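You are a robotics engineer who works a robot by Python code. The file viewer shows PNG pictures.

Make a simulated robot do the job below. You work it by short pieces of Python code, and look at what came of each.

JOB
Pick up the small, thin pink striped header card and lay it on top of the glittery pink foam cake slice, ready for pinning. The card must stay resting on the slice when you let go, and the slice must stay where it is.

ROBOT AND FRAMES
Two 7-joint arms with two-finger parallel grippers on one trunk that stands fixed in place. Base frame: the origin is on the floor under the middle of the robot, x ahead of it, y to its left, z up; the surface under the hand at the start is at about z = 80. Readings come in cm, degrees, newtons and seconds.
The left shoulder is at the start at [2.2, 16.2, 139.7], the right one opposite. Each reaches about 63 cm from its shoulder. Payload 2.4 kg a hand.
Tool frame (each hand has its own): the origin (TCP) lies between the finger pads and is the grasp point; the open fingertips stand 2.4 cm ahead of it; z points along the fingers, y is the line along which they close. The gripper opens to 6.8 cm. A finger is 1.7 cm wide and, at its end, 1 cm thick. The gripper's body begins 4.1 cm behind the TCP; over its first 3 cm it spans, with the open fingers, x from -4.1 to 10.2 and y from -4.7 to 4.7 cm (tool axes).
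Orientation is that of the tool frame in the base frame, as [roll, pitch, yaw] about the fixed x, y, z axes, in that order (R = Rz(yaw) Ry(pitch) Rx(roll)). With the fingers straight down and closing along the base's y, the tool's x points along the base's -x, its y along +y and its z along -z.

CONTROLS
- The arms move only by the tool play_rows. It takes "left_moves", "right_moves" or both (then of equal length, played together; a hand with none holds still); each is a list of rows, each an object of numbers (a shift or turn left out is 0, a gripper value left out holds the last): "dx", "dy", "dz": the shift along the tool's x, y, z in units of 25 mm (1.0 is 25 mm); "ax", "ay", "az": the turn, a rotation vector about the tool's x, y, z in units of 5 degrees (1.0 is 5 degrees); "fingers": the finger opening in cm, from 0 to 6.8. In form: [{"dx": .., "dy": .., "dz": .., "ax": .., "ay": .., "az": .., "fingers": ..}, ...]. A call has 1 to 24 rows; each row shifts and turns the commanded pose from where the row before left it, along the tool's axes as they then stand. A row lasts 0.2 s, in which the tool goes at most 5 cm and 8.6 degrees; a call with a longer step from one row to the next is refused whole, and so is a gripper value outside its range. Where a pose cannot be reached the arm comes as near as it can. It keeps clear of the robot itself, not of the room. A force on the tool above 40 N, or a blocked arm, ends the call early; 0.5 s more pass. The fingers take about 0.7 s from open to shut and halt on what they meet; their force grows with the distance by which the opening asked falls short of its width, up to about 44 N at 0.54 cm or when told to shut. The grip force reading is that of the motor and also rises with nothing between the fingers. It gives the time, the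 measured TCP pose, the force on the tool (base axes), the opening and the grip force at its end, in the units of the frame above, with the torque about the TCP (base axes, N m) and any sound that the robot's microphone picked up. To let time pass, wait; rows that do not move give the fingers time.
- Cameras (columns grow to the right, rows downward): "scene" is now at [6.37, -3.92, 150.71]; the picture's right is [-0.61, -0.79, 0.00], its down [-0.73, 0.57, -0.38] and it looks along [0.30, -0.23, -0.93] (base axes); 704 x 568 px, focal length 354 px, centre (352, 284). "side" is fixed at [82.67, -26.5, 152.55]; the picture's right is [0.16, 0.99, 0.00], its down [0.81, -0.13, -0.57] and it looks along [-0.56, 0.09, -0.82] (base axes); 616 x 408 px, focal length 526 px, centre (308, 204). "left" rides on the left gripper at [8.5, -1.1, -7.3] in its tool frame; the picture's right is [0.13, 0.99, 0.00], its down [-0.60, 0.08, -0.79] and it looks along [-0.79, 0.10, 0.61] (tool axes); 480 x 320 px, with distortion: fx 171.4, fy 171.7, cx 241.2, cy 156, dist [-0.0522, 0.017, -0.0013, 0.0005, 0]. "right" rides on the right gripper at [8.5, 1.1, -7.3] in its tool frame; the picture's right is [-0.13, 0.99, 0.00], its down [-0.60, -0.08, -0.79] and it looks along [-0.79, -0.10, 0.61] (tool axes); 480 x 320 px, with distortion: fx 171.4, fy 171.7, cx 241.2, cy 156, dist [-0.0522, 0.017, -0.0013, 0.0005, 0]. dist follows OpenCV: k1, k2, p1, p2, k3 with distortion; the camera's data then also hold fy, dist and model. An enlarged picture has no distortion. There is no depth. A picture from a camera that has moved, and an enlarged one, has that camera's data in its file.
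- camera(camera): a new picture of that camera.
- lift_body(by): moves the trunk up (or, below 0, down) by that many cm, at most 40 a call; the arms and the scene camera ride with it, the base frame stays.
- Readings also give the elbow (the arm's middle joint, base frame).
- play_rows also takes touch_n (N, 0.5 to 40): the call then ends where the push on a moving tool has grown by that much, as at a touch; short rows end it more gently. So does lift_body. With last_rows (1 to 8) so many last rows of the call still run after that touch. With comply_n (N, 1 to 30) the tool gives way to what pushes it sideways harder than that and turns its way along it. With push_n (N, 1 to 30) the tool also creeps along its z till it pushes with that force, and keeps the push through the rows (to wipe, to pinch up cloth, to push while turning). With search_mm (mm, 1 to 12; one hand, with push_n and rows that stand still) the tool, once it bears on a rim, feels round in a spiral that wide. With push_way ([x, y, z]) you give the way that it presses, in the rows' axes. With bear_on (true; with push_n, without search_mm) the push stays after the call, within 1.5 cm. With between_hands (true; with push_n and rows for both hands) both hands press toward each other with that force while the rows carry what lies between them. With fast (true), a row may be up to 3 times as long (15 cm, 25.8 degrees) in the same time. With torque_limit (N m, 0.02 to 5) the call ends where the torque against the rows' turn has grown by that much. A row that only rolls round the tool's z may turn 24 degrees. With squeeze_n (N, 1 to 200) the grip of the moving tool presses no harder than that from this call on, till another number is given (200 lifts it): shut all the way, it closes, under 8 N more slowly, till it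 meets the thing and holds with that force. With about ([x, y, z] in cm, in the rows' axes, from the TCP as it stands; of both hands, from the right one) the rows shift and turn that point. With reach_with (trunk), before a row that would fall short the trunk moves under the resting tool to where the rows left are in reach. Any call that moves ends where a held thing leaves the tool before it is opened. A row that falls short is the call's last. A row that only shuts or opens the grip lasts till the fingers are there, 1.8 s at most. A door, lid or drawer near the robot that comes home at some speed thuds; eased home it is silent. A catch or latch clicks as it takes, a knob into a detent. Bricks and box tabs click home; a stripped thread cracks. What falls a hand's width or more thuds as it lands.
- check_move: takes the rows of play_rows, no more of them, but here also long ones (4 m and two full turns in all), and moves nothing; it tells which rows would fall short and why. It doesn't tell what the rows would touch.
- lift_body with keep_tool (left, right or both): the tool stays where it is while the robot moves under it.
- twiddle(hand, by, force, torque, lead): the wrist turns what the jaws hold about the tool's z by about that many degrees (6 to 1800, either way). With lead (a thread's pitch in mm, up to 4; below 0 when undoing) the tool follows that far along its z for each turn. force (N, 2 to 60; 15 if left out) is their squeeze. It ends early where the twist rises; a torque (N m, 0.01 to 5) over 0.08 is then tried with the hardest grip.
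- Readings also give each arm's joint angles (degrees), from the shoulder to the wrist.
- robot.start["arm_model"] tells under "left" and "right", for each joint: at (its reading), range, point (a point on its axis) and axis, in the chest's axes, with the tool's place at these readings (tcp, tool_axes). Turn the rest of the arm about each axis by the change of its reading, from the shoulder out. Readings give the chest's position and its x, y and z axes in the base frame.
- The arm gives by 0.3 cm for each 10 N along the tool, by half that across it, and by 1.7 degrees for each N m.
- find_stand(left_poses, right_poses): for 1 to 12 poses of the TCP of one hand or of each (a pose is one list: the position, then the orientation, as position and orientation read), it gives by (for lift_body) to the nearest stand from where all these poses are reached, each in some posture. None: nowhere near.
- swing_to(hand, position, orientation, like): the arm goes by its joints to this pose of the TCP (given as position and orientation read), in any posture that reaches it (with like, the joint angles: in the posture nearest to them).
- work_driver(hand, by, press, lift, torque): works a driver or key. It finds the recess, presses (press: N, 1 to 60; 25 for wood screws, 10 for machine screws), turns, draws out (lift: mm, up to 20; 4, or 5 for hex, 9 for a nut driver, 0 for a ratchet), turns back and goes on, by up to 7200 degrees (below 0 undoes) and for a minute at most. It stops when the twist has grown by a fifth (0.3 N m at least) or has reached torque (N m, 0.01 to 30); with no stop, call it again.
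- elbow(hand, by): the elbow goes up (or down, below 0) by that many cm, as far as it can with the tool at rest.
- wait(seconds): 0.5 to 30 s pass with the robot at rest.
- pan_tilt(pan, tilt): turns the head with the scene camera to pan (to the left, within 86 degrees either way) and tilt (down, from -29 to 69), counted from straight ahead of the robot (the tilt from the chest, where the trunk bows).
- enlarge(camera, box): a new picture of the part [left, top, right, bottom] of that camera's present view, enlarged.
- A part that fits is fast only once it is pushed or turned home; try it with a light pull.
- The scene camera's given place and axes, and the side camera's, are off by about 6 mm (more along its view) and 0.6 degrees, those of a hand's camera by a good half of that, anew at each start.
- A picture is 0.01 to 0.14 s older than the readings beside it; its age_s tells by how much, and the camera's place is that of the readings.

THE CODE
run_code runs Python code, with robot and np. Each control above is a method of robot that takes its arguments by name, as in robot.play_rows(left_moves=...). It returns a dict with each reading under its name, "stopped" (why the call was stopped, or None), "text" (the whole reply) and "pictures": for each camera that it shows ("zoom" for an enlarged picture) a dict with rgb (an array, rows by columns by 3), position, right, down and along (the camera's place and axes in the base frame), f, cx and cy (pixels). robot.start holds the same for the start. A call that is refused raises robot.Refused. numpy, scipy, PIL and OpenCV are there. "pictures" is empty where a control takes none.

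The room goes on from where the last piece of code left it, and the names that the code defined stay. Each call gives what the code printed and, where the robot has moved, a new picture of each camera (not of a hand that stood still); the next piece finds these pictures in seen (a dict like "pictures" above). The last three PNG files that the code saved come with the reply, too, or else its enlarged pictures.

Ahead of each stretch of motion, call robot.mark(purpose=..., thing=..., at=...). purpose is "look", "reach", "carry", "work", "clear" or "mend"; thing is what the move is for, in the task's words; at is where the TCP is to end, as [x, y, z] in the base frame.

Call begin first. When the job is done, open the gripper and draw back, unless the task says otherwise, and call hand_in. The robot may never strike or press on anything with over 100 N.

Request:
begin()

```text
The code runs in /workdir/runs/start0.
clock: 0.0
left_position: [22.65, -0.64, 103.0]
left_orientation: [179.8, -0.1, 179.9]
left_force: [-0.4, 1.2, -0.7]
left_ft_torque: [-0.01, -0.01, -0.01]
left_gripper_width: 6.8
left_finger_force: 0.0
left_joint angles: [4.9, -1.0, -41.2, 102.3, 2.2, -106.1, 41.8]
left_elbow: [6.02, 14.27, 115.98]
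right_position: [21.62, -24.52, 101.3]
right_orientation: [180.0, 0.0, -179.9]
right_force: [0.5, 0.3, -0.8]
right_ft_torque: [-0.02, 0.02, 0.0]
right_gripper_width: 6.81
right_finger_force: 0.0
right_joint angles: [-12.5, 41.4, -11.8, 112.5, 35.7, -87.3, 23.2]
right_elbow: [0.51, -31.5, 121.47]
trunk travel left (down, up): [-60.9, 24.0]
chest position: [0.53, -0.25, 139.72]
chest axes: [[0.9999, 0.0004, -0.012], [-0.0004, 1.0, 0.0017], [0.012, -0.0017, 0.9999]]
head pan, tilt: [-38.0, 67.6]
at 0 s; pictures: scene, right, left, side
```

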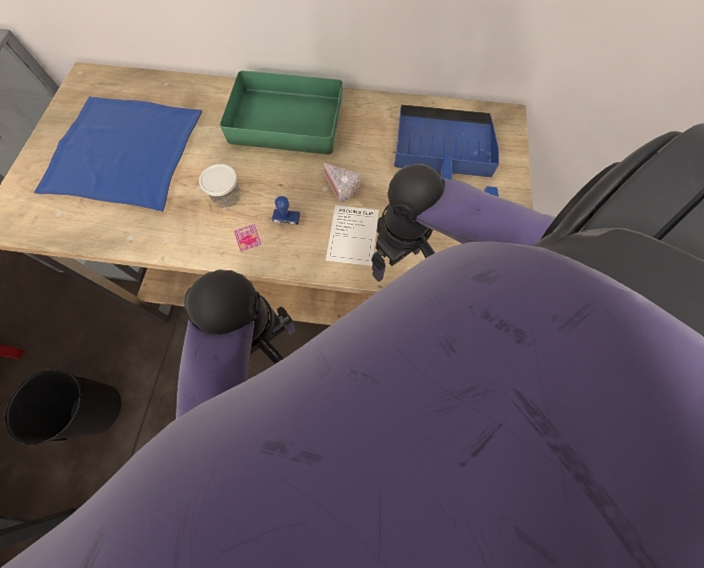

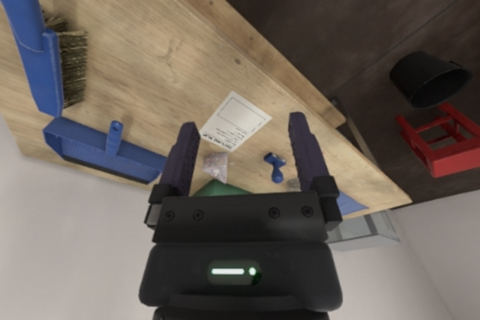

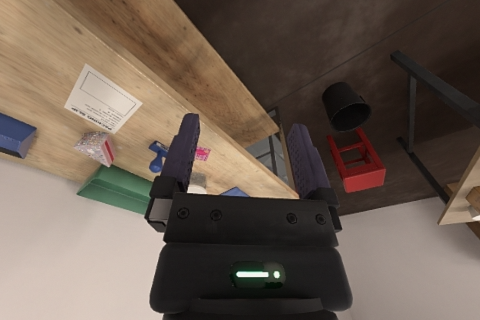

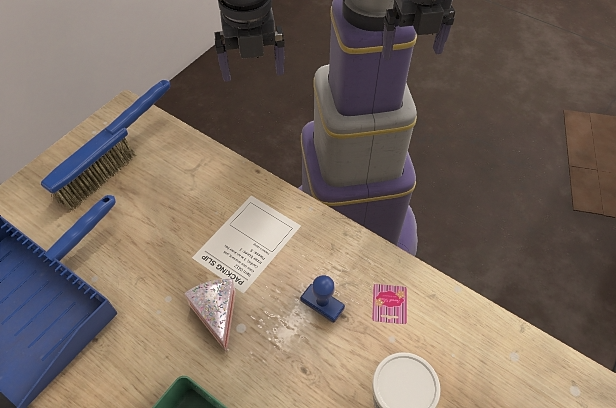

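```python
import PIL.Image as I
print(robot.start.keys())
for k,p in robot.start['pictures'].items(): print(k,{a:b for a,b in p.items() if a!='rgb'})
z1=robot.enlarge(camera='side',box=[350,264,430,344])['pictures']['zoom']
z2=robot.enlarge(camera='side',box=[165,265,260,360])['pictures']['zoom']
z3=robot.enlarge(camera='scene',box=[217,207,277,267])['pictures']['zoom']
for z in (z1,z2,z3): print({a:b for a,b in z.items() if a!='rgb'}, z['rgb'].shape)
print(robot.start['arm_model'])
```

```text
dict_keys(['stopped', 'text', 'clock', 'left_position', 'left_orientation', 'left_force', 'left_ft_torque', 'left_gripper_width', 'left_finger_force', 'left_joint angles', 'left_elbow', 'right_position', 'right_orientation', 'right_force', 'right_ft_torque', 'right_gripper_width', 'right_finger_force', 'right_joint angles', 'right_elbow', 'trunk travel left (down, up)', 'chest position', 'chest axes', 'head pan, tilt', 'pictures', 'arm_model'])
scene {'position': array([  6.37,  -3.92, 150.71]), 'right': array([-0.6149, -0.7886,  0.    ]), 'down': array([-0.7297,  0.569 , -0.3791]), 'along': array([ 0.299 , -0.2331, -0.9254]), 'f': 353.5, 'cx': 352.0, 'cy': 284.0, 'age_s': 0.1}
right {'position': array([ 13.12, -23.44, 108.68]), 'right': array([0.1275, 0.9918, 0.    ]), 'down': array([ 0.6035, -0.0776,  0.7937]), 'along': array([ 0.7872, -0.1012, -0.6083]), 'f': 171.4, 'cx': 241.2, 'cy': 156.0, 'fy': 171.7, 'dist': array([-0.0522,  0.017 , -0.0013,  0.0005,  0.    ]), 'model': 'radial', 'age_s': 0.091}
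left {'position': array([ 14.16,  -1.58, 110.38]), 'right': array([-1.312e-01,  9.913e-01,  5.000e-04]), 'down': array([0.6039, 0.0796, 0.7931]), 'along': array([ 0.7862,  0.1044, -0.6092]), 'f': 171.4, 'cx': 241.2, 'cy': 156.0, 'fy': 171.7, 'dist': array([-0.0522,  0.017 , -0.0013,  0.0005,  0.    ]), 'model': 'radial', 'age_s': 0.1}
side {'position': array([ 82.67, -26.5 , 152.55]), 'right': array([0.1625, 0.9867, 0.    ]), 'down': array([ 0.8122, -0.1338, -0.5679]), 'along': array([-0.5603,  0.0923, -0.8231]), 'f': 526.3, 'cx': 308.0, 'cy': 204.0, 'age_s': 0.097}
{'position': array([ 82.67, -26.5 , 152.55]), 'right': array([0.1625, 0.9867, 0.    ]), 'down': array([ 0.8122, -0.1338, -0.5679]), 'along': array([-0.5603,  0.0923, -0.8231]), 'f': 2684.4, 'cx': -110.2, 'cy': -306.0, 'age_s': 0.097} (408, 616, 3)
{'position': array([ 82.67, -26.5 , 152.55]), 'right': array([0.1625, 0.9867, 0.    ]), 'down': array([ 0.8122, -0.1338, -0.5679]), 'along': array([-0.5603,  0.0923, -0.8231]), 'f': 2260.5, 'cx': 718.1, 'cy': -262.0, 'age_s': 0.097} (408, 616, 3)
{'position': array([  6.37,  -3.92, 150.71]), 'right': array([-0.6149, -0.7886,  0.    ]), 'down': array([-0.7297,  0.569 , -0.3791]), 'along': array([ 0.299 , -0.2331, -0.9254]), 'f': 3346.1, 'cx': 1346.0, 'cy': 728.9, 'age_s': 0.1} (568, 704, 3)
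{'left': {'at': [4.85, -0.95, -41.16, 102.31, 2.18, -106.08, 41.75], 'range': [[-66.0, 170.0], [-23.0, 147.0], [-147.0, 147.0], [2.0, 144.0], [-164.0, 164.0], [-115.0, 115.0], [-172.0, 172.0]], 'point': [[1.69, 10.35, 0.01], [1.69, 16.46, 0.0], [2.32, 16.33, -7.15], [5.73, 14.3, -23.62], [11.41, 9.37, -24.09], [22.12, -0.22, -19.77], [22.19, -0.23, -25.27]], 'axis': [[0.0, -1.0, 0.0017], [0.9962, 0.0001, 0.0867], [-0.0867, 0.0183, 0.9961], [-0.6568, -0.7529, -0.0434], [-0.7134, 0.6389, -0.2879], [-0.6656, -0.7463, -0.007], [-0.0131, 0.0023, 0.9999]], 'slides': [False, False, False, False, False, False, False], 'tcp': [22.34, -0.26, -36.37], 'tool_axes': [[-0.9999, -0.0005, -0.0131], [-0.0004, 1.0, -0.0023], [0.0131, -0.0023, -0.9999]]}, 'right': {'at': [-12.5, 41.39, -11.75, 112.46, 35.7, -87.29, 23.16], 'range': [[-66.0, 170.0], [-23.0, 147.0], [-147.0, 147.0], [2.0, 144.0], [-164.0, 164.0], [-115.0, 115.0], [-172.0, 172.0]], 'point': [[1.69, -9.87, 0.05], [1.69, -15.99, 0.06], [0.54, -20.74, -5.19], [0.28, -31.43, -18.34], [7.31, -30.1, -20.71], [21.1, -24.19, -21.25], [21.17, -24.21, -26.75]], 'axis': [[0.0, -1.0, 0.0017], [-0.9768, 0.0004, 0.2142], [-0.1607, -0.6625, -0.7316], [0.3377, -0.7335, 0.5899], [0.9185, 0.3938, -0.0361], [0.3943, -0.9189, 0.0083], [0.0135, -0.0033, -0.9999]], 'slides': [False, False, False, False, False, False, False], 'tcp': [21.32, -24.25, -37.85], 'tool_axes': [[-0.9999, -0.0011, -0.0135], [-0.0011, 1.0, -0.0033], [0.0135, -0.0033, -0.9999]]}}
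at 0 s; pictures: 002_zoom.png, 003_zoom.png, 004_zoom.png
```

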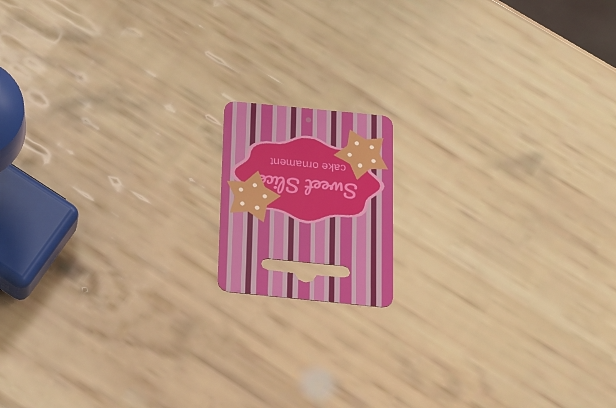

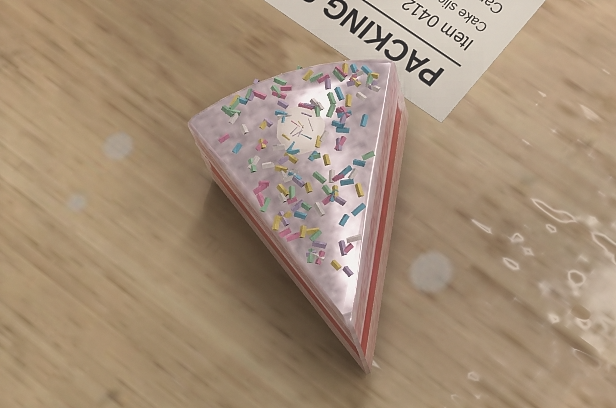

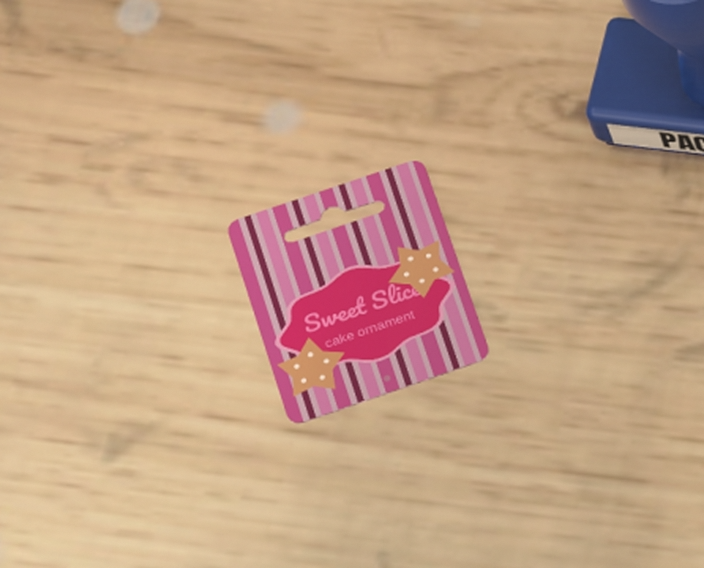

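```python
import cv2
def ray(p,u,v):
    if 'dist' in p and p.get('dist') is not None:
        K=np.array([[p['f'],0,p['cx']],[0,p.get('fy',p['f']),p['cy']],[0,0,1]])
        x,y=cv2.undistortPoints(np.array([[[u,v]]],float),K,np.array(p['dist']))[0,0]
    else:
        x=(u-p['cx'])/p['f']; y=(v-p['cy'])/p['f']
    d=p['along']+x*p['right']+y*p['down']
    return np.array(p['position'],float), d/np.linalg.norm(d)
def onz(p,u,v,z):
    o,d=ray(p,u,v); return o+d*(z-o[2])/d[2]
def tri(*obs):
    A=np.zeros((3,3));b=np.zeros(3);rs=[]
    for p,u,v in obs:
        o,d=ray(p,u,v);M=np.eye(3)-np.outer(d,d);A+=M;b+=M@o;rs.append((o,M))
    X=np.linalg.solve(A,b)
    return X,[float(np.linalg.norm(M@(X-o))) for o,M in rs]
def proj(p,X):
    d=np.array(X)-p['position'];c=np.array([d@p['right'],d@p['down'],d@p['along']])
    if 'dist' in p and p.get('dist') is not None:
        K=np.array([[p['f'],0,p['cx']],[0,p.get('fy',p['f']),p['cy']],[0,0,1]])
        return cv2.projectPoints(c[None],np.zeros(3),np.zeros(3),K,np.array(p['dist']))[0][0,0]
    return np.array([p['cx']+p['f']*c[0]/c[2],p['cy']+p['f']*c[1]/c[2]])
np.set_printoptions(precision=2,suppress=True)
# corners: TL,TR,BR,BL in card's own reading
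cs=[(393.5,308.5),(217.5,290.5),(224.5,100),(394,115)]
cc=[(225,221),(424,157),(492,361),(291,426)]
for a,b in zip(cs,cc):
    print(tri((z1,*a),(z3,*b)), onz(z1,*a,80), onz(z3,*b,80))
z4=robot.enlarge(camera='scene',box=[310,150,374,214])['pictures']['zoom']
z5=robot.enlarge(camera='left',box=[65,118,125,178])['pictures']['zoom']
z6=robot.enlarge(camera='left',box=[178,130,228,180])['pictures']['zoom']
```

```text
(array([56.5 , -8.1 , 80.24]), [0.3302766724205773, 0.330276672420576]) [56.49 -7.71 80.  ] [56.54 -8.42 80.  ]
(array([ 55.12, -12.87,  80.14]), [0.3400006278695294, 0.3400006278695342]) [ 55.16 -12.51  80.  ] [ 55.1  -13.21  80.  ]
(array([ 49.33, -11.21,  80.06]), [0.27401314129281235, 0.27401314129280935]) [ 49.37 -10.93  80.  ] [ 49.27 -11.47  80.  ]
(array([50.7 , -6.47, 80.23]), [0.3171951387189731, 0.317195138718974]) [50.66 -6.09 80.  ] [50.72 -6.77 80.  ]
at 0 s; pictures: 005_zoom.png, 006_zoom.png, 007_zoom.png
```

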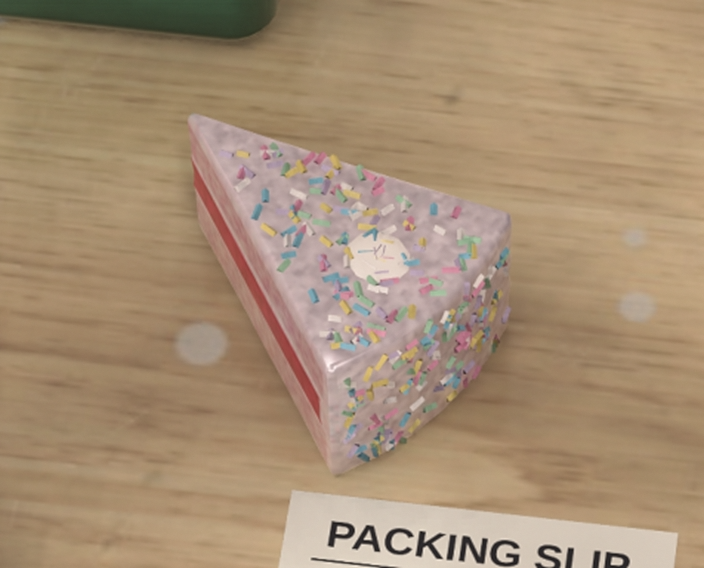

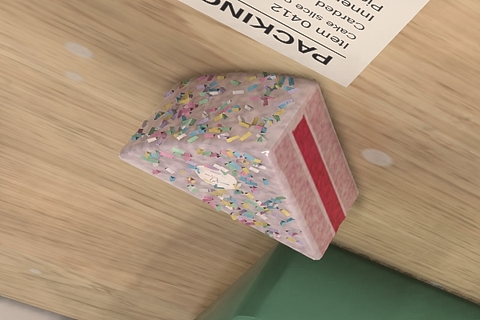

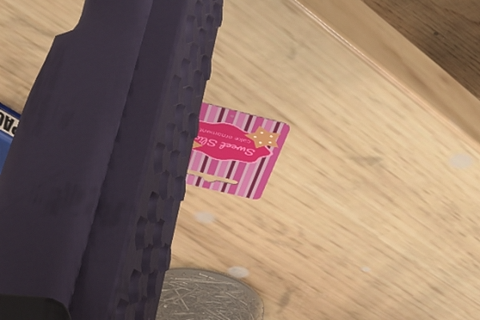

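```python
from scipy.spatial.transform import Rotation as Rot
P=robot.start['pictures']
print('tip',tri((z2,352,322),(z4,190,114),(z5,317,260)))
print('cornerL',tri((z2,395,60),(z4,331,368),(z5,268,152)))
print('cornerR',tri((z2,187,122),(z4,511,215),(z5,119,156)))
print('spot',tri((z2,301,128),(z4,379,256),(z5,215,177)))
print('bottomL',tri((z4,336,475),(z5,317,81)))
print('paper corner',tri((z2,443,122),(z4,292,491),(z5,347,87)))
for u,v in [(135,91),(300,189),(450,274),(615,366)]: print('edge',onz(P['side'],u,v,80))
for u,v in [(0,248),(150,267),(370,292)]: print('edge',onz(P['scene'],u,v,80))
print('stamp',tri((P['side'],323,286),(P['scene'],281,203)), onz(P['side'],323,305,81))
print('jar',tri((P['side'],406,383),(P['scene'],218,180)))
for yaw in (164,):
  for pit in (0,10,20,30):
    R=Rot.from_euler('xyz',[180,pit,yaw],degrees=True)
    pose=[52.9,-9.7,82.5,180,pit,yaw]
    print(pit,R.as_matrix()[:,2],robot.find_stand(right_poses=[pose])['text'],'|',robot.find_stand(left_poses=[pose])['text'])
a=robot.enlarge(camera='side',box=[205,20,300,90])
b=robot.enlarge(camera='right',box=[160,105,230,175])
c=robot.enlarge(camera='right',box=[265,100,335,170])
```

```text
tip (array([ 56.45, -33.53,  84.77]), [0.1427214013755688, 0.8125881632924835, 0.9451557578546838])
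cornerL (array([ 47.68, -31.56,  84.68]), [0.12464379554071241, 0.808703171428732, 0.8935808490848312])
cornerR (array([ 48.81, -38.37,  84.6 ]), [0.17978279279975876, 0.7616074331633722, 0.9220371629270112])
spot (array([ 49.69, -34.72,  84.79]), [0.14239604574087783, 0.7465901183612127, 0.871192098409886])
bottomL (array([ 48.3 , -31.97,  79.41]), [0.8297901853717359, 0.8297901853717343])
paper corner (array([ 47.99, -30.37,  80.1 ]), [0.171616897569601, 0.7495766319449809, 0.9068144535945252])
edge [  1.13 -47.54  80.  ]
edge [ 29.99 -19.21  80.  ]
edge [49.7   1.01 80.  ]
edge [67.   19.06 80.  ]
edge [84.96 35.49 80.  ]
edge [59.8 10.9 80. ]
edge [ 25.39 -23.63  80.  ]
stamp (array([ 51.54, -19.45,  86.54]), [0.16979845530439697, 0.16979845530439053]) [ 51.98 -19.23  81.  ]
jar (array([ 65.95, -11.7 ,  85.92]), [0.3237657242033291, 0.32376572420333766])
0 [ 0.  0. -1.] by: None | by: None
10 [ 0.17 -0.05 -0.98] by: -50.0 | by: None
20 [ 0.33 -0.09 -0.94] by: -50.0 | by: None
30 [ 0.48 -0.14 -0.87] by: -50.0 | by: None
at 0 s; pictures: scene, side, 016_zoom.png, 017_zoom.png, 018_zoom.png
```

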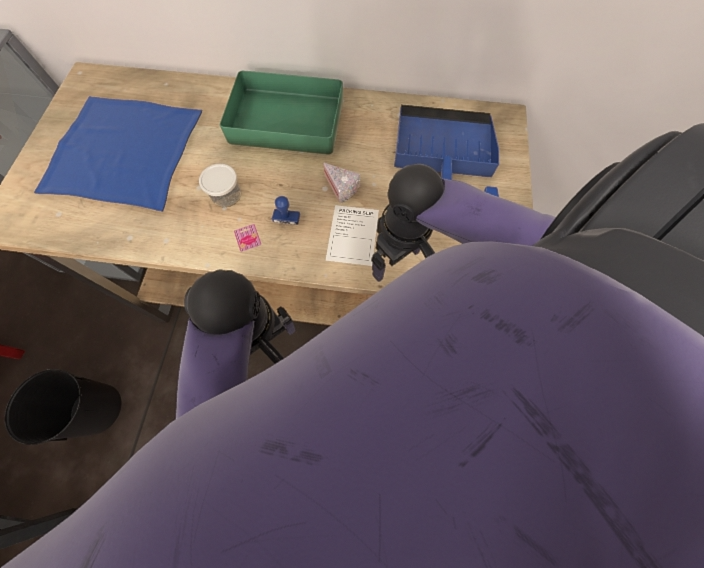

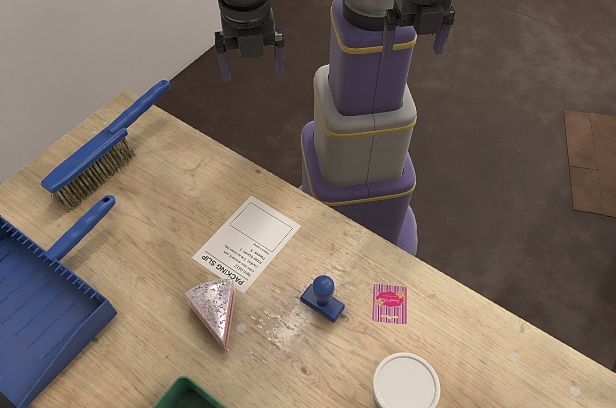

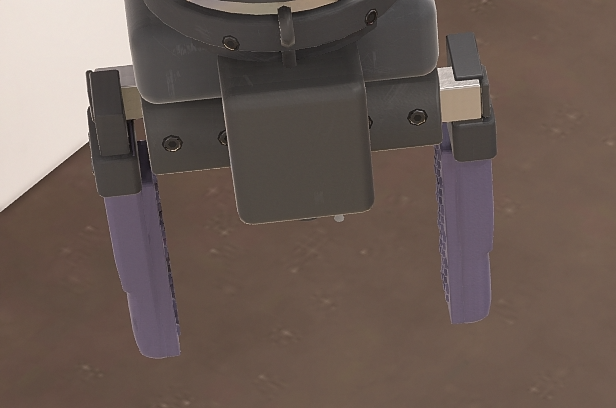

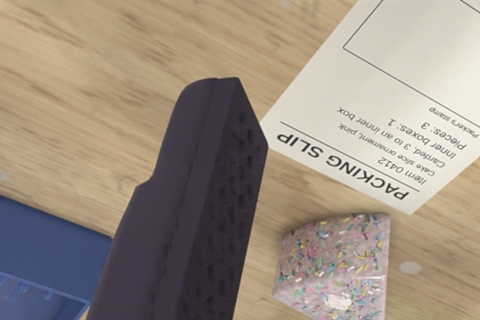

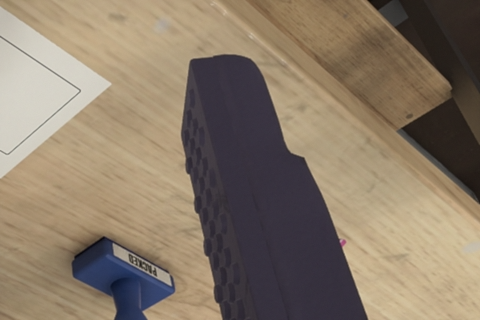

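```python
import time
t=time.time()
def fs(p,pit,yaw):
    r=robot.find_stand(right_poses=[[p[0],p[1],p[2],180,pit,yaw]]); return r.get('by')
for x in (36,40,44,46,48,49,50,51,52):
    print(x,[fs([x,-9.7,82.4],pit,164) for pit in (0,10,20,30,45)])
print(time.time()-t)
r=robot.find_stand(right_poses=[[52,-9.7,82.4,180,20,164]]);print({k:v for k,v in r.items() if k!='pictures'})
```

```text
36 [-30.0, -20.0, -20.0, -20.0, -30.0]
40 [-30.0, -30.0, -30.0, -30.0, -20.0]
44 [-50.0, -40.0, -30.0, -30.0, -30.0]
46 [-50.0, -50.0, -40.0, -30.0, -30.0]
48 [-50.0, -50.0, -40.0, -40.0, -30.0]
49 [-50.0, -50.0, -50.0, -40.0, -40.0]
50 [-50.0, -50.0, -50.0, -40.0, -40.0]
51 [None, -50.0, -50.0, -50.0, -40.0]
52 [None, -50.0, -50.0, -50.0, -40.0]
6.5984392166137695
{'stopped': None, 'text': 'by: -50.0', 'by': -50.0}
at 0 s; pictures: scene, side
```

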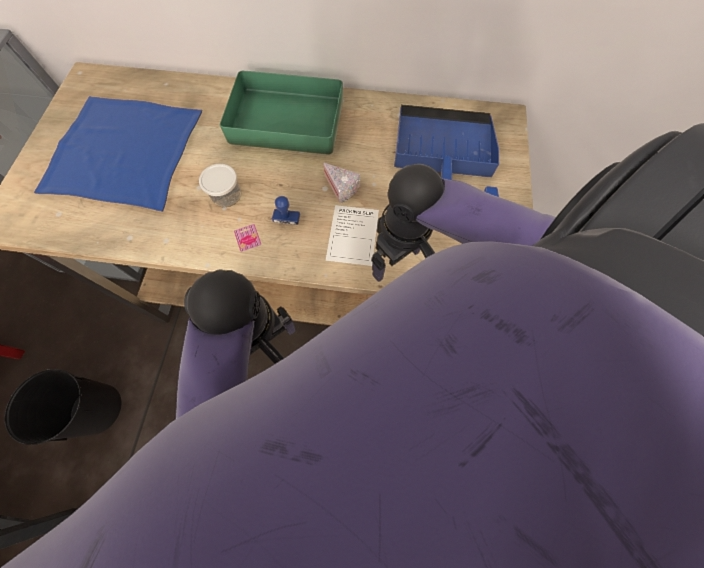

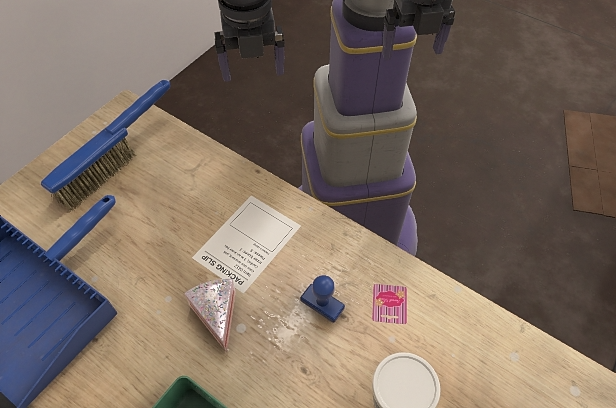

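```python
for z in (130,120,110,100,90,85,80,75,70,65,60,55):
    print(z,[(x,fs([x,-16.2,z],0,180)) for x in range(38,62,2)])
```

```text
130 [(38, 0.0), (40, 0.0), (42, 0.0), (44, 0.0), (46, None), (48, None), (50, None), (52, None), (54, None), (56, None), (58, None), (60, None)]
120 [(38, 0.0), (40, 0.0), (42, 0.0), (44, 0.0), (46, 0.0), (48, None), (50, None), (52, None), (54, None), (56, None), (58, None), (60, None)]
110 [(38, -10.0), (40, -10.0), (42, -10.0), (44, -10.0), (46, -10.0), (48, None), (50, None), (52, None), (54, None), (56, None), (58, None), (60, None)]
100 [(38, -20.0), (40, -20.0), (42, -30.0), (44, -30.0), (46, -30.0), (48, -30.0), (50, None), (52, None), (54, None), (56, None), (58, None), (60, None)]
90 [(38, -20.0), (40, -30.0), (42, -40.0), (44, -40.0), (46, -40.0), (48, -40.0), (50, None), (52, None), (54, None), (56, None), (58, None), (60, None)]
85 [(38, -30.0), (40, -30.0), (42, -40.0), (44, -40.0), (46, -40.0), (48, -40.0), (50, -40.0), (52, None), (54, None), (56, None), (58, None), (60, None)]
80 [(38, -30.0), (40, -40.0), (42, -40.0), (44, -50.0), (46, -50.0), (48, -50.0), (50, -50.0), (52, None), (54, None), (56, None), (58, None), (60, None)]
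75 [(38, -40.0), (40, -40.0), (42, -40.0), (44, -50.0), (46, -60.0), (48, -60.0), (50, -60.0), (52, -60.0), (54, None), (56, None), (58, None), (60, None)]
70 [(38, -40.0), (40, -40.0), (42, -50.0), (44, -50.0), (46, -60.0), (48, -60.0), (50, -60.0), (52, -60.0), (54, -60.0), (56, None), (58, None), (60, None)]
65 [(38, -40.0), (40, -50.0), (42, -50.0), (44, -50.0), (46, -60.0), (48, -60.0), (50, -60.0), (52, -60.0), (54, -60.0), (56, None), (58, None), (60, None)]
60 [(38, -50.0), (40, -50.0), (42, -50.0), (44, -60.0), (46, -60.0), (48, -60.0), (50, -60.0), (52, -60.0), (54, -60.0), (56, None), (58, None), (60, None)]
55 [(38, -50.0), (40, -50.0), (42, -60.0), (44, -60.0), (46, -60.0), (48, -60.0), (50, -60.0), (52, -60.0), (54, -60.0), (56, None), (58, None), (60, None)]
at 0 s; pictures: scene, side
```

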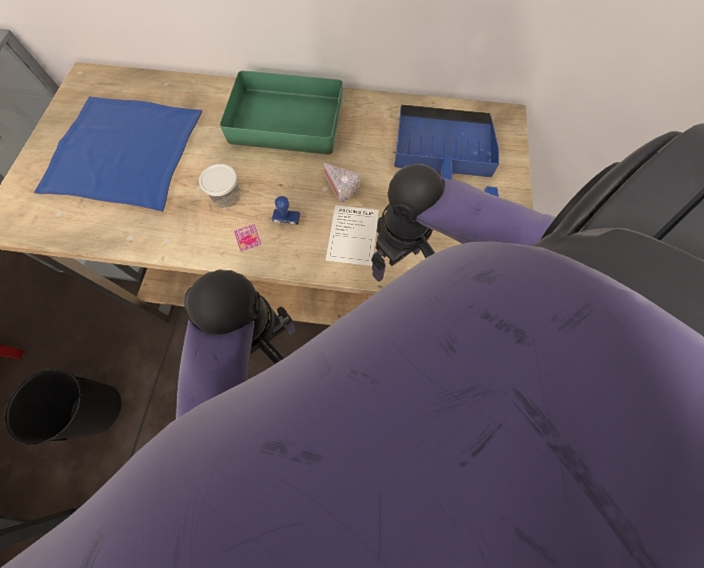

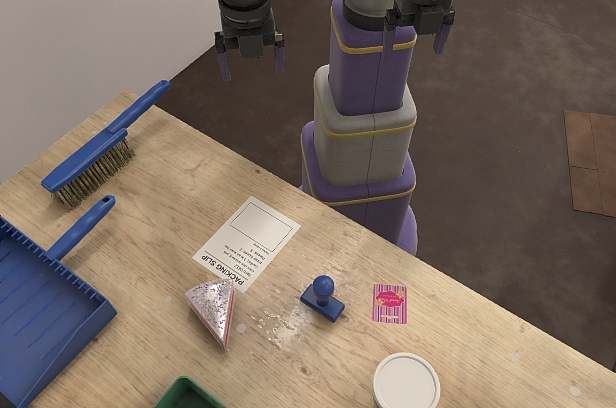

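```python
def maxx(y,z,pit,yaw,lo=40,hi=72):
    b=None
    for i in range(8):
        m=(lo+hi)/2; r=fs([m,y,z],pit,yaw)
        if r is None: hi=m
        else: lo=m;b=r
    return round(lo,1),b
for z in (123,113,108,103,98,93,90,87,84,81,78,74,70,63):
    print(z,maxx(-16.2,z,0,180))
```

```text
123 (46.1, 0.0)
113 (46.6, -10.0)
108 (47.1, -20.0)
103 (47.4, -20.0)
98 (48.2, -30.0)
93 (49.0, -40.0)
90 (49.6, -40.0)
87 (50.0, -40.0)
84 (50.9, -50.0)
81 (51.6, -50.0)
78 (52.1, -50.0)
74 (53.4, -60.0)
70 (54.4, -60.0)
63 (55.0, -60.0)
at 0 s; pictures: scene, side
```

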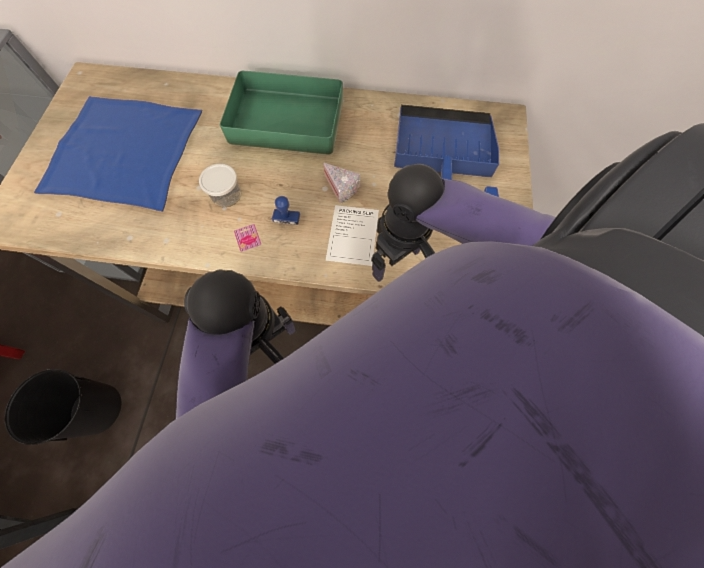

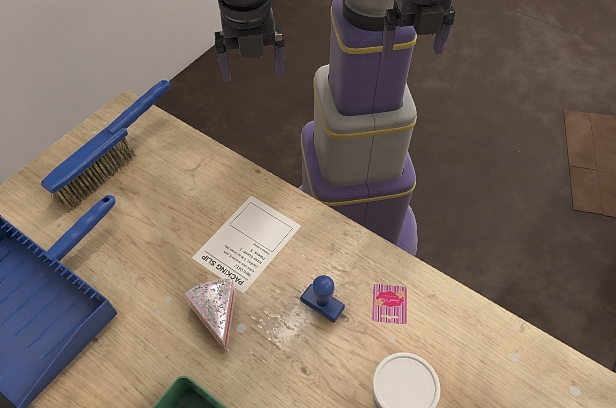

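```python
a=robot.enlarge(camera='scene',box=[360,248,396,284])
b=robot.enlarge(camera='side',box=[425,20,461,58])
c=robot.enlarge(camera='left',box=[275,115,320,160])
for pit in (12,15,18):
    s,c_=np.sin(np.radians(pit)),np.cos(np.radians(pit))
    print(pit,robot.find_stand(right_poses=[[53.1,-9.8,82.5,180,pit,164],[50.9,-34.6,87.3,180,pit,170],[50.9,-34.6,90,180,pit,170]])['text'])
```

```text
12 by: None
15 by: None
18 by: -40.0
at 0 s; pictures: scene, side, 325_zoom.png, 326_zoom.png, 327_zoom.png
```

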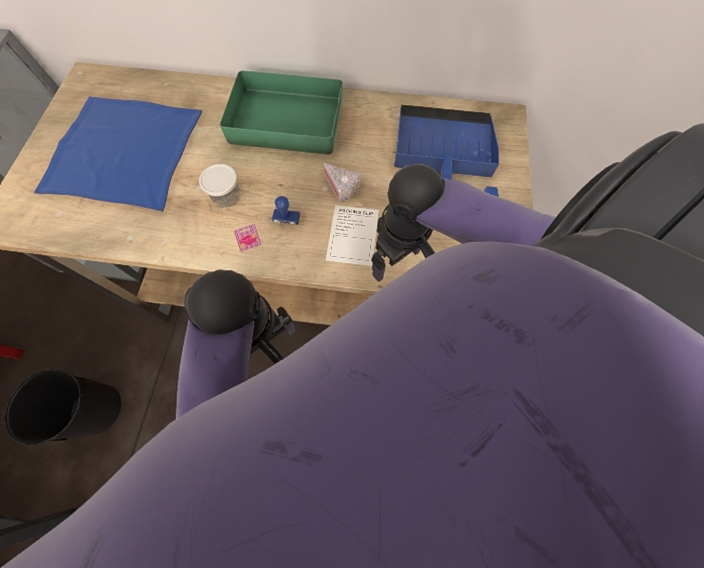

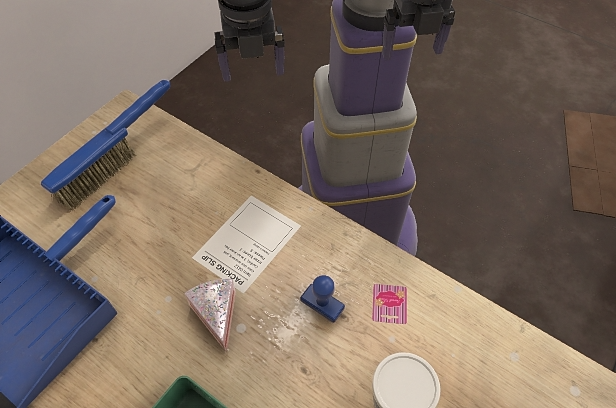

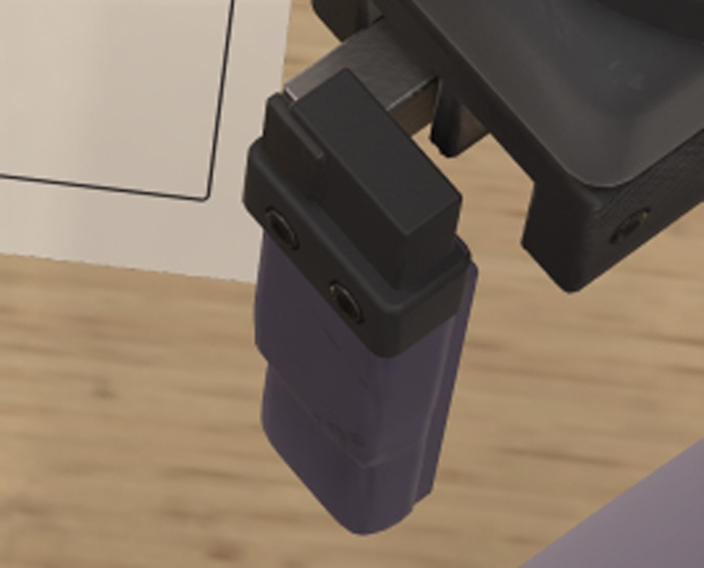

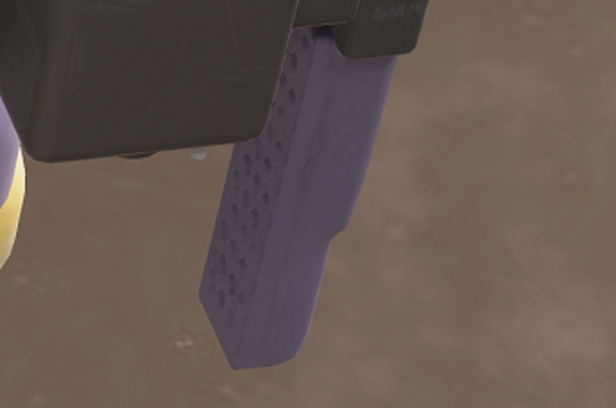

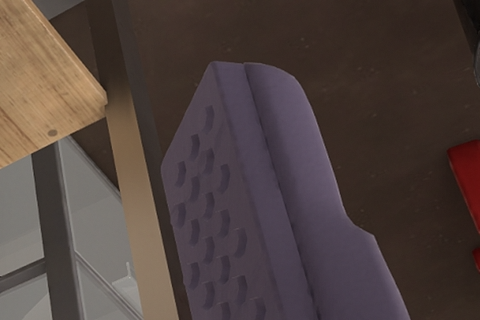

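```python
S={'r':robot.start}
def Rm(o): return Rot.from_euler('xyz',o,degrees=True)
def cur(): return np.array(S['r']['right_position'],float),Rm(S['r']['right_orientation'])
def show(r):
    S['r']=r
    print('stopped',r['stopped'],'t',r['clock'])
    print({k[6:]:r[k] for k in r if k.startswith('right_')})
def rows_from(poses,start=None,fingers=None):
    p,R=start if start is not None else cur(); rows=[]
    for i,(q,Q) in enumerate(poses):
        d=R.inv().apply(q-p)/2.5; a=(R.inv()*Q).as_rotvec(degrees=True)/5
        row=dict(dx=float(d[0]),dy=float(d[1]),dz=float(d[2]),ax=float(a[0]),ay=float(a[1]),az=float(a[2]))
        if fingers is not None: row['fingers']=float(fingers)
        rows.append(row); p,R=q,Q
    return rows
def ease(n):
    t=np.arange(1,n+1)/n; return t*t*(3-2*t)
def path(q,Q,n,ctrl=(),start=None):
    from math import comb
    p,R=start if start is not None else cur()
    pts=[p]+[np.array(c,float) for c in ctrl]+[np.array(q,float)];m=len(pts)-1
    rv=(R.inv()*Q).as_rotvec()
    return [(sum(comb(m,k)*s**k*(1-s)**(m-k)*pts[k] for k in range(m+1)),R*Rot.from_rotvec(rv*s)) for s in ease(n)]
tgt=[39.5,-15.7,97]
rows=rows_from(path(tgt,Rm([180,17,164]),9))
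ck=robot.check_move(right_moves=rows);print(ck['text']); print({k:v for k,v in ck.items() if k not in('pictures','text')})
```

```text
every row is in reach
{'stopped': None, 'every row is in reach': ''}
at 0 s; pictures: scene, side
```

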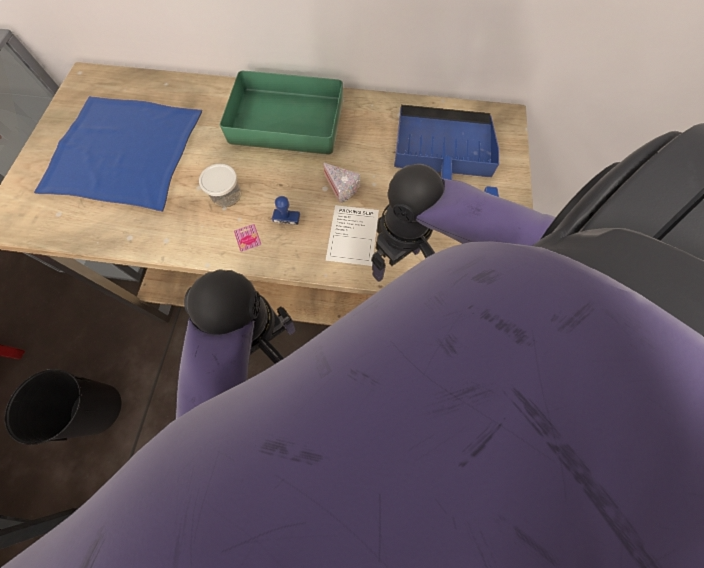

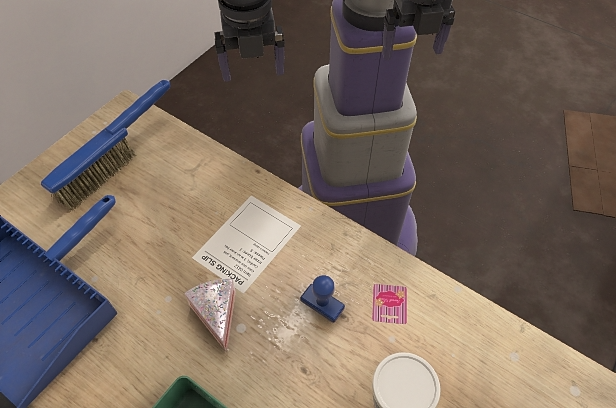

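```python
robot.mark(purpose='reach',thing='pink striped header card',at=[52.9,-9.7,82.5])
r=robot.play_rows(right_moves=rows);show(r);print(r['chest position'],r['chest axes'])
h1=robot.camera(camera='right')['pictures']['right']
def zoom_at(cam,X,half,pic=None,asp=1.5):
    pic=pic or robot.camera(camera=cam)['pictures'][cam]
    u,v=proj(pic,X);H,W=pic['rgb'].shape[:2]
    box=[int(max(0,u-half*asp)),int(max(0,v-half)),int(min(W,u+half*asp)),int(min(H,v+half))]
    return robot.enlarge(camera=cam,box=box)['pictures']['zoom']
print(proj(h1,[52.9,-9.7,80]),proj(h1,[51,-34.6,83]))
h1c=zoom_at('right',[52.9,-9.7,80],30,h1)
h1s=zoom_at('right',[51,-34.6,83],35,h1)
```

```text
stopped None t 3.0
{'position': [39.44, -15.57, 97.27], 'orientation': [-179.9, 17.1, 164.2], 'force': [0.0, 0.0, -0.1], 'ft_torque': [0.01, 0.04, 0.0], 'gripper_width': 6.81, 'finger_force': 0.0, 'joint angles': [23.4, 11.3, -25.5, 64.8, 9.2, -67.8, 36.2], 'elbow': [13.54, -19.77, 118.72]}
[0.72, -0.04, 139.64] [[0.9999, 0.0, -0.013], [0.0, 1.0, 0.0009], [0.013, -0.0009, 0.9999]]
[304.25  70.77] [171.67 119.15]
at 3 s; pictures: scene, right, side, 336_zoom.png, 337_zoom.png
```

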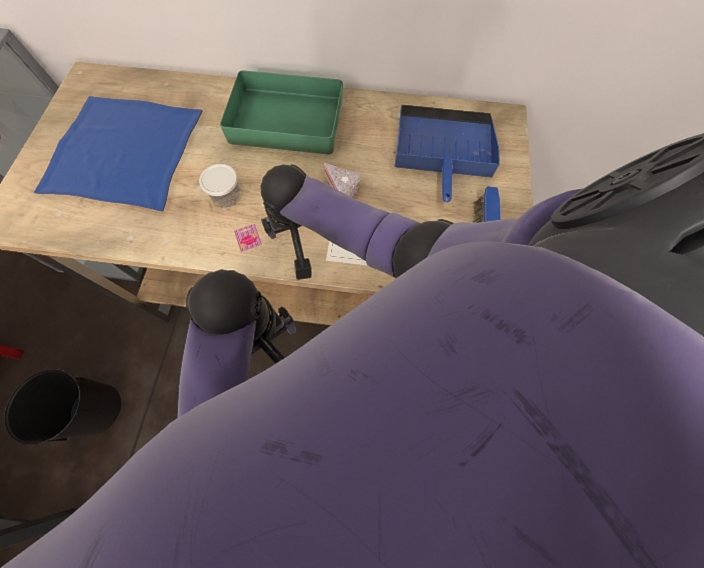

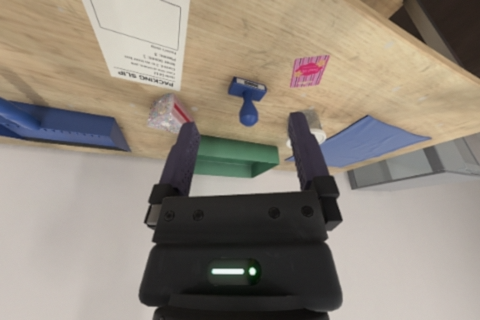

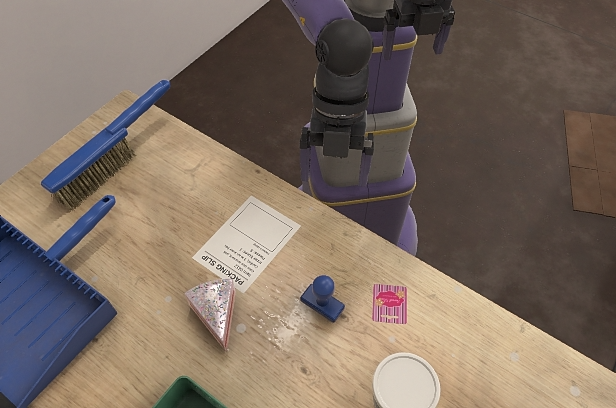

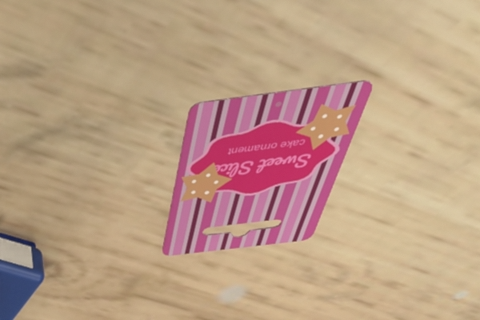

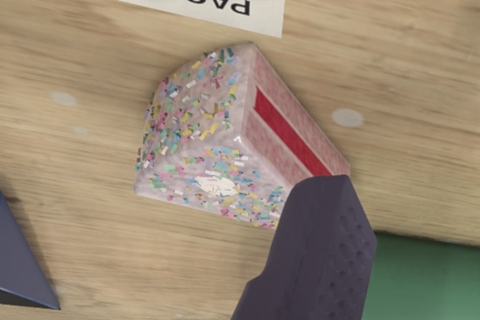

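```python
robot.mark(purpose='reach',thing='pink striped header card',at=[52.9,-9.2,82.5])
r=robot.lift_body(by=-40,keep_tool='right');show(r);print(r['text'])
```

```text
stopped None t 6.1
{'position': [39.45, -15.61, 97.26], 'orientation': [-179.9, 17.1, 164.1], 'force': [0.0, 0.4, -0.3], 'ft_torque': [0.03, -0.01, 0.0], 'gripper_width': 6.81, 'finger_force': 0.0, 'joint angles': [32.1, 16.7, -20.0, 104.8, 16.3, -111.9, 38.1], 'elbow': [16.65, -21.99, 102.8]}
clock: 6.1
left_position: [22.67, -0.55, 85.03]
left_orientation: [179.8, -0.1, 179.9]
left_force: [-0.1, 0.1, 0.4]
left_ft_torque: [0.01, -0.03, 0.01]
left_gripper_width: 6.8
left_finger_force: 0.1
left_joint angles: [5.1, -0.7, -42.1, 104.8, 0.8, -106.8, 42.3]
left_elbow: [6.09, 14.13, 97.64]
right_position: [39.45, -15.61, 97.26]
right_orientation: [-179.9, 17.1, 164.1]
right_force: [0.0, 0.4, -0.3]
right_ft_torque: [0.03, -0.01, 0.0]
right_gripper_width: 6.81
right_finger_force: 0.0
right_joint angles: [32.1, 16.7, -20.0, 104.8, 16.3, -111.9, 38.1]
right_elbow: [16.65, -21.99, 102.8]
right hand out of reach, approached as far as the arm can: row 1
trunk travel left (down, up): [-42.9, 42.0]
chest position: [1.61, 0.01, 121.63]
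chest axes: [[0.9985, 0.0, -0.0553], [0.0, 1.0, 0.0009], [0.0553, -0.0009, 0.9985]]
head pan, tilt: [-38.0, 67.6]
at 6 s; pictures: scene, left, side
```

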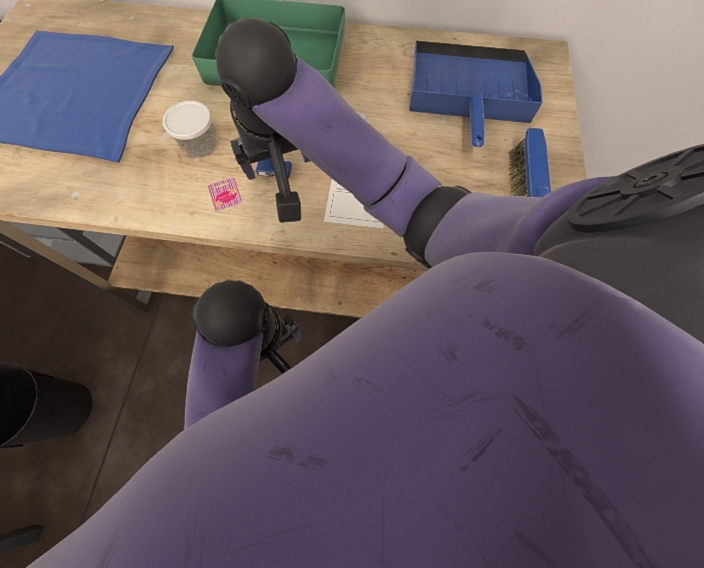

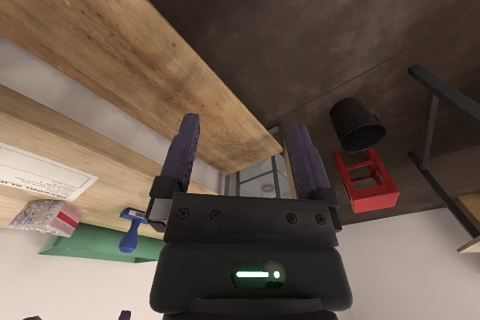

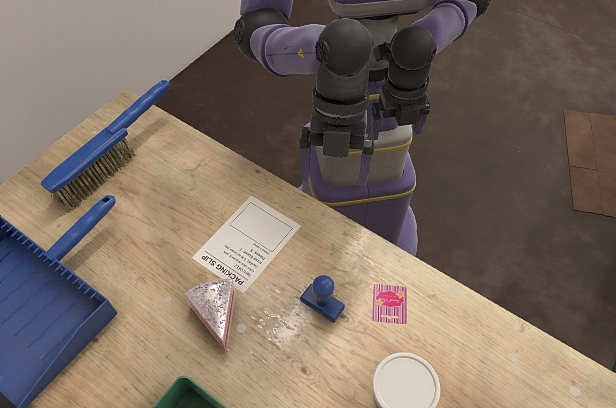

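```python
AM=robot.start['arm_model']['right']
def fk(q):
    pts=np.array(AM['point'],float);ax=np.array(AM['axis'],float);tcp=np.array(AM['tcp'],float);T=np.array(AM['tool_axes'],float)
    for i in range(7):
        R=Rot.from_rotvec(ax[i]/np.linalg.norm(ax[i])*np.radians(q[i]-AM['at'][i]));o=pts[i].copy()
        if i<6:
            pts[i+1:]=R.apply(pts[i+1:]-o)+o;ax[i+1:]=R.apply(ax[i+1:])
        tcp=R.apply(tcp-o)+o;T=R.apply(T)
    return tcp,T,pts
r=S['r'];C=np.array(r['chest axes']);c0=np.array(r['chest position'])
tcp,T,pts=fk(r['right_joint angles']);print(c0+tcp@C,c0+pts@C)
sh=c0+pts[1]@C
Q=Rm([180,17,164])
for x in (49,50,51,52,53,54):
    t=np.array([x,-9.2,96.]);w=t-16.6*Q.as_matrix()[:,2]
    print(x,np.linalg.norm(w-sh),robot.check_move(right_moves=rows_from(path(t,Q,8)))['text'])
for a,b,c in zip(cs,cc,[(313,238),(161,256.5),(190,103),(375,79)]):
    print(onz(h1c,*c,80),tri((z1,*a),(h1c,*c)))
```

```text
[ 39.13 -15.3   97.44] [[  3.3   -9.86 121.58]
 [  3.3  -15.98 121.58]
 [  6.64 -18.04 115.58]
 [ 16.71 -22.   102.53]
 [ 23.57 -19.75 104.7 ]
 [ 34.4  -13.89 113.29]
 [ 35.97 -14.36 108.03]]
49 42.94052194066819 every row is in reach
50 43.8971019687374 every row is in reach
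51 44.85557599641824 every row is in reach
52 45.815825155585436 every row is in reach
53 46.77774012715768 right hand would fall short: row 8 (row 8: the arm is stretched; short by 0.5 cm and 0.0 degrees; the last pose is in reach with the trunk moved by -5.0 cm; with reach_with the robot looks for a place from which the rows are in reach)
54 47.74122022027318 right hand would fall short: row 7, 8 (row 7: the arm is stretched; short by 0.8 cm and 0.0 degrees; the last pose is in reach with the trunk moved by -10.0 cm; with reach_with the robot looks for a place from which the rows are in reach)
[57.19 -7.5  80.  ] (array([56.64, -7.7 , 80.41]), [0.11410133783485872, 0.1141013378348604])
[ 55.84 -12.43  80.  ] (array([ 55.32, -12.5 ,  80.41]), [0.08807222777056385, 0.08807222777056027])
[ 49.96 -10.81  80.  ] (array([ 49.56, -10.92,  80.41]), [0.09488125520512042, 0.09488125520511945])
[51.36 -5.96 80.  ] (array([50.87, -6.16, 80.48]), [0.06272958138647981, 0.06272958138647844])
at 6 s; pictures: scene, side
```

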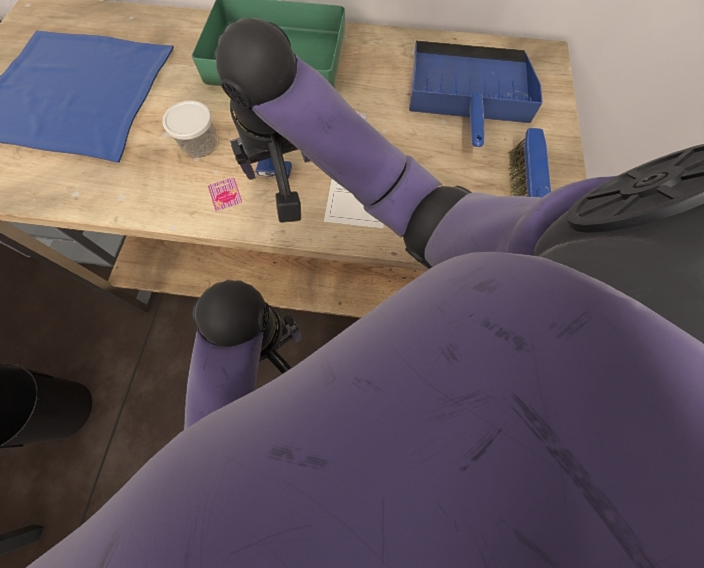

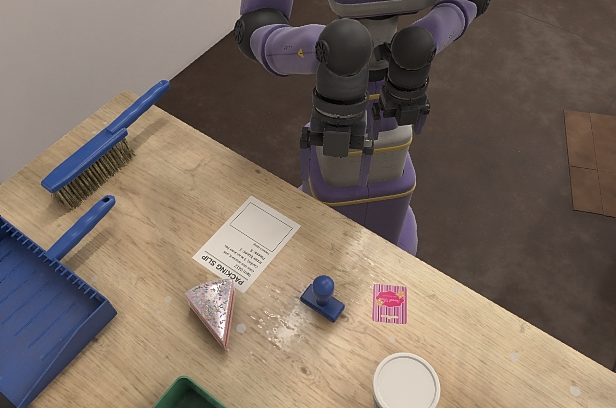

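```python
robot.mark(purpose='reach',thing='pink striped header card',at=[53.2,-9.4,82.8])
rows=rows_from(path([50.9,-8.7,97.0],Q,7))
print(robot.check_move(right_moves=rows)['text'])
r=robot.play_rows(right_moves=rows);show(r)
r=robot.lift_body(by=-9,keep_tool='right');show(r);print(r['chest position'])
if r['stopped'] is None:
    dz=86.3-r['right_position'][2]
    r=robot.lift_body(by=float(dz));show(r);print(r['text'])
h2=robot.camera(camera='right')['pictures']['right']
h2c=zoom_at('right',[53.1,-9.4,80.3],65,h2)
```

```text
every row is in reach
stopped None t 8.7
{'position': [51.16, -8.63, 96.97], 'orientation': [179.9, 16.9, 164.1], 'force': [0.5, 0.2, 0.5], 'ft_torque': [-0.02, 0.02, 0.0], 'gripper_width': 6.81, 'finger_force': 0.1, 'joint angles': [61.8, -2.4, -26.0, 45.4, 11.3, -86.9, 35.5], 'elbow': [24.94, -14.05, 111.26]}
stopped None t 10.7
{'position': [50.95, -8.57, 97.16], 'orientation': [179.8, 16.9, 164.0], 'force': [0.0, 0.4, -0.5], 'ft_torque': [-0.02, 0.01, 0.03], 'gripper_width': 6.81, 'finger_force': 0.0, 'joint angles': [69.8, -1.0, -24.1, 59.4, 13.3, -105.9, 36.0], 'elbow': [27.04, -14.62, 104.37]}
[2.78, 0.0, 112.63]
stopped None t 12.6
{'position': [51.1, -8.68, 86.17], 'orientation': [179.9, 16.7, 164.1], 'force': [-0.1, 1.1, -0.3], 'ft_torque': [0.02, 0.0, 0.01], 'gripper_width': 6.81, 'finger_force': 0.0, 'joint angles': [68.2, -4.6, -16.2, 68.7, 3.5, -112.0, 31.5], 'elbow': [27.75, -13.39, 91.41]}
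clock: 12.6
left_position: [22.51, -0.53, 65.08]
left_orientation: [179.8, -0.1, 179.9]
left_force: [-0.6, 0.3, -0.2]
left_ft_torque: [0.01, 0.0, 0.02]
left_gripper_width: 6.8
left_finger_force: 0.0
left_joint angles: [5.8, 0.1, -43.8, 110.6, -2.7, -108.0, 43.0]
left_elbow: [6.44, 14.51, 77.6]
right_position: [51.1, -8.68, 86.17]
right_orientation: [179.9, 16.7, 164.1]
right_force: [-0.1, 1.1, -0.3]
right_ft_torque: [0.02, 0.0, 0.01]
right_gripper_width: 6.81
right_finger_force: 0.0
right_joint angles: [68.2, -4.6, -16.2, 68.7, 3.5, -112.0, 31.5]
right_elbow: [27.75, -13.39, 91.41]
trunk travel left (down, up): [-23.1, 61.9]
chest position: [4.51, -0.05, 101.83]
chest axes: [[0.9862, 0.0, -0.1654], [0.0, 1.0, 0.0003], [0.1654, -0.0003, 0.9862]]
head pan, tilt: [-38.0, 67.6]
at 13 s; pictures: scene, right, left, side, 353_zoom.png
```

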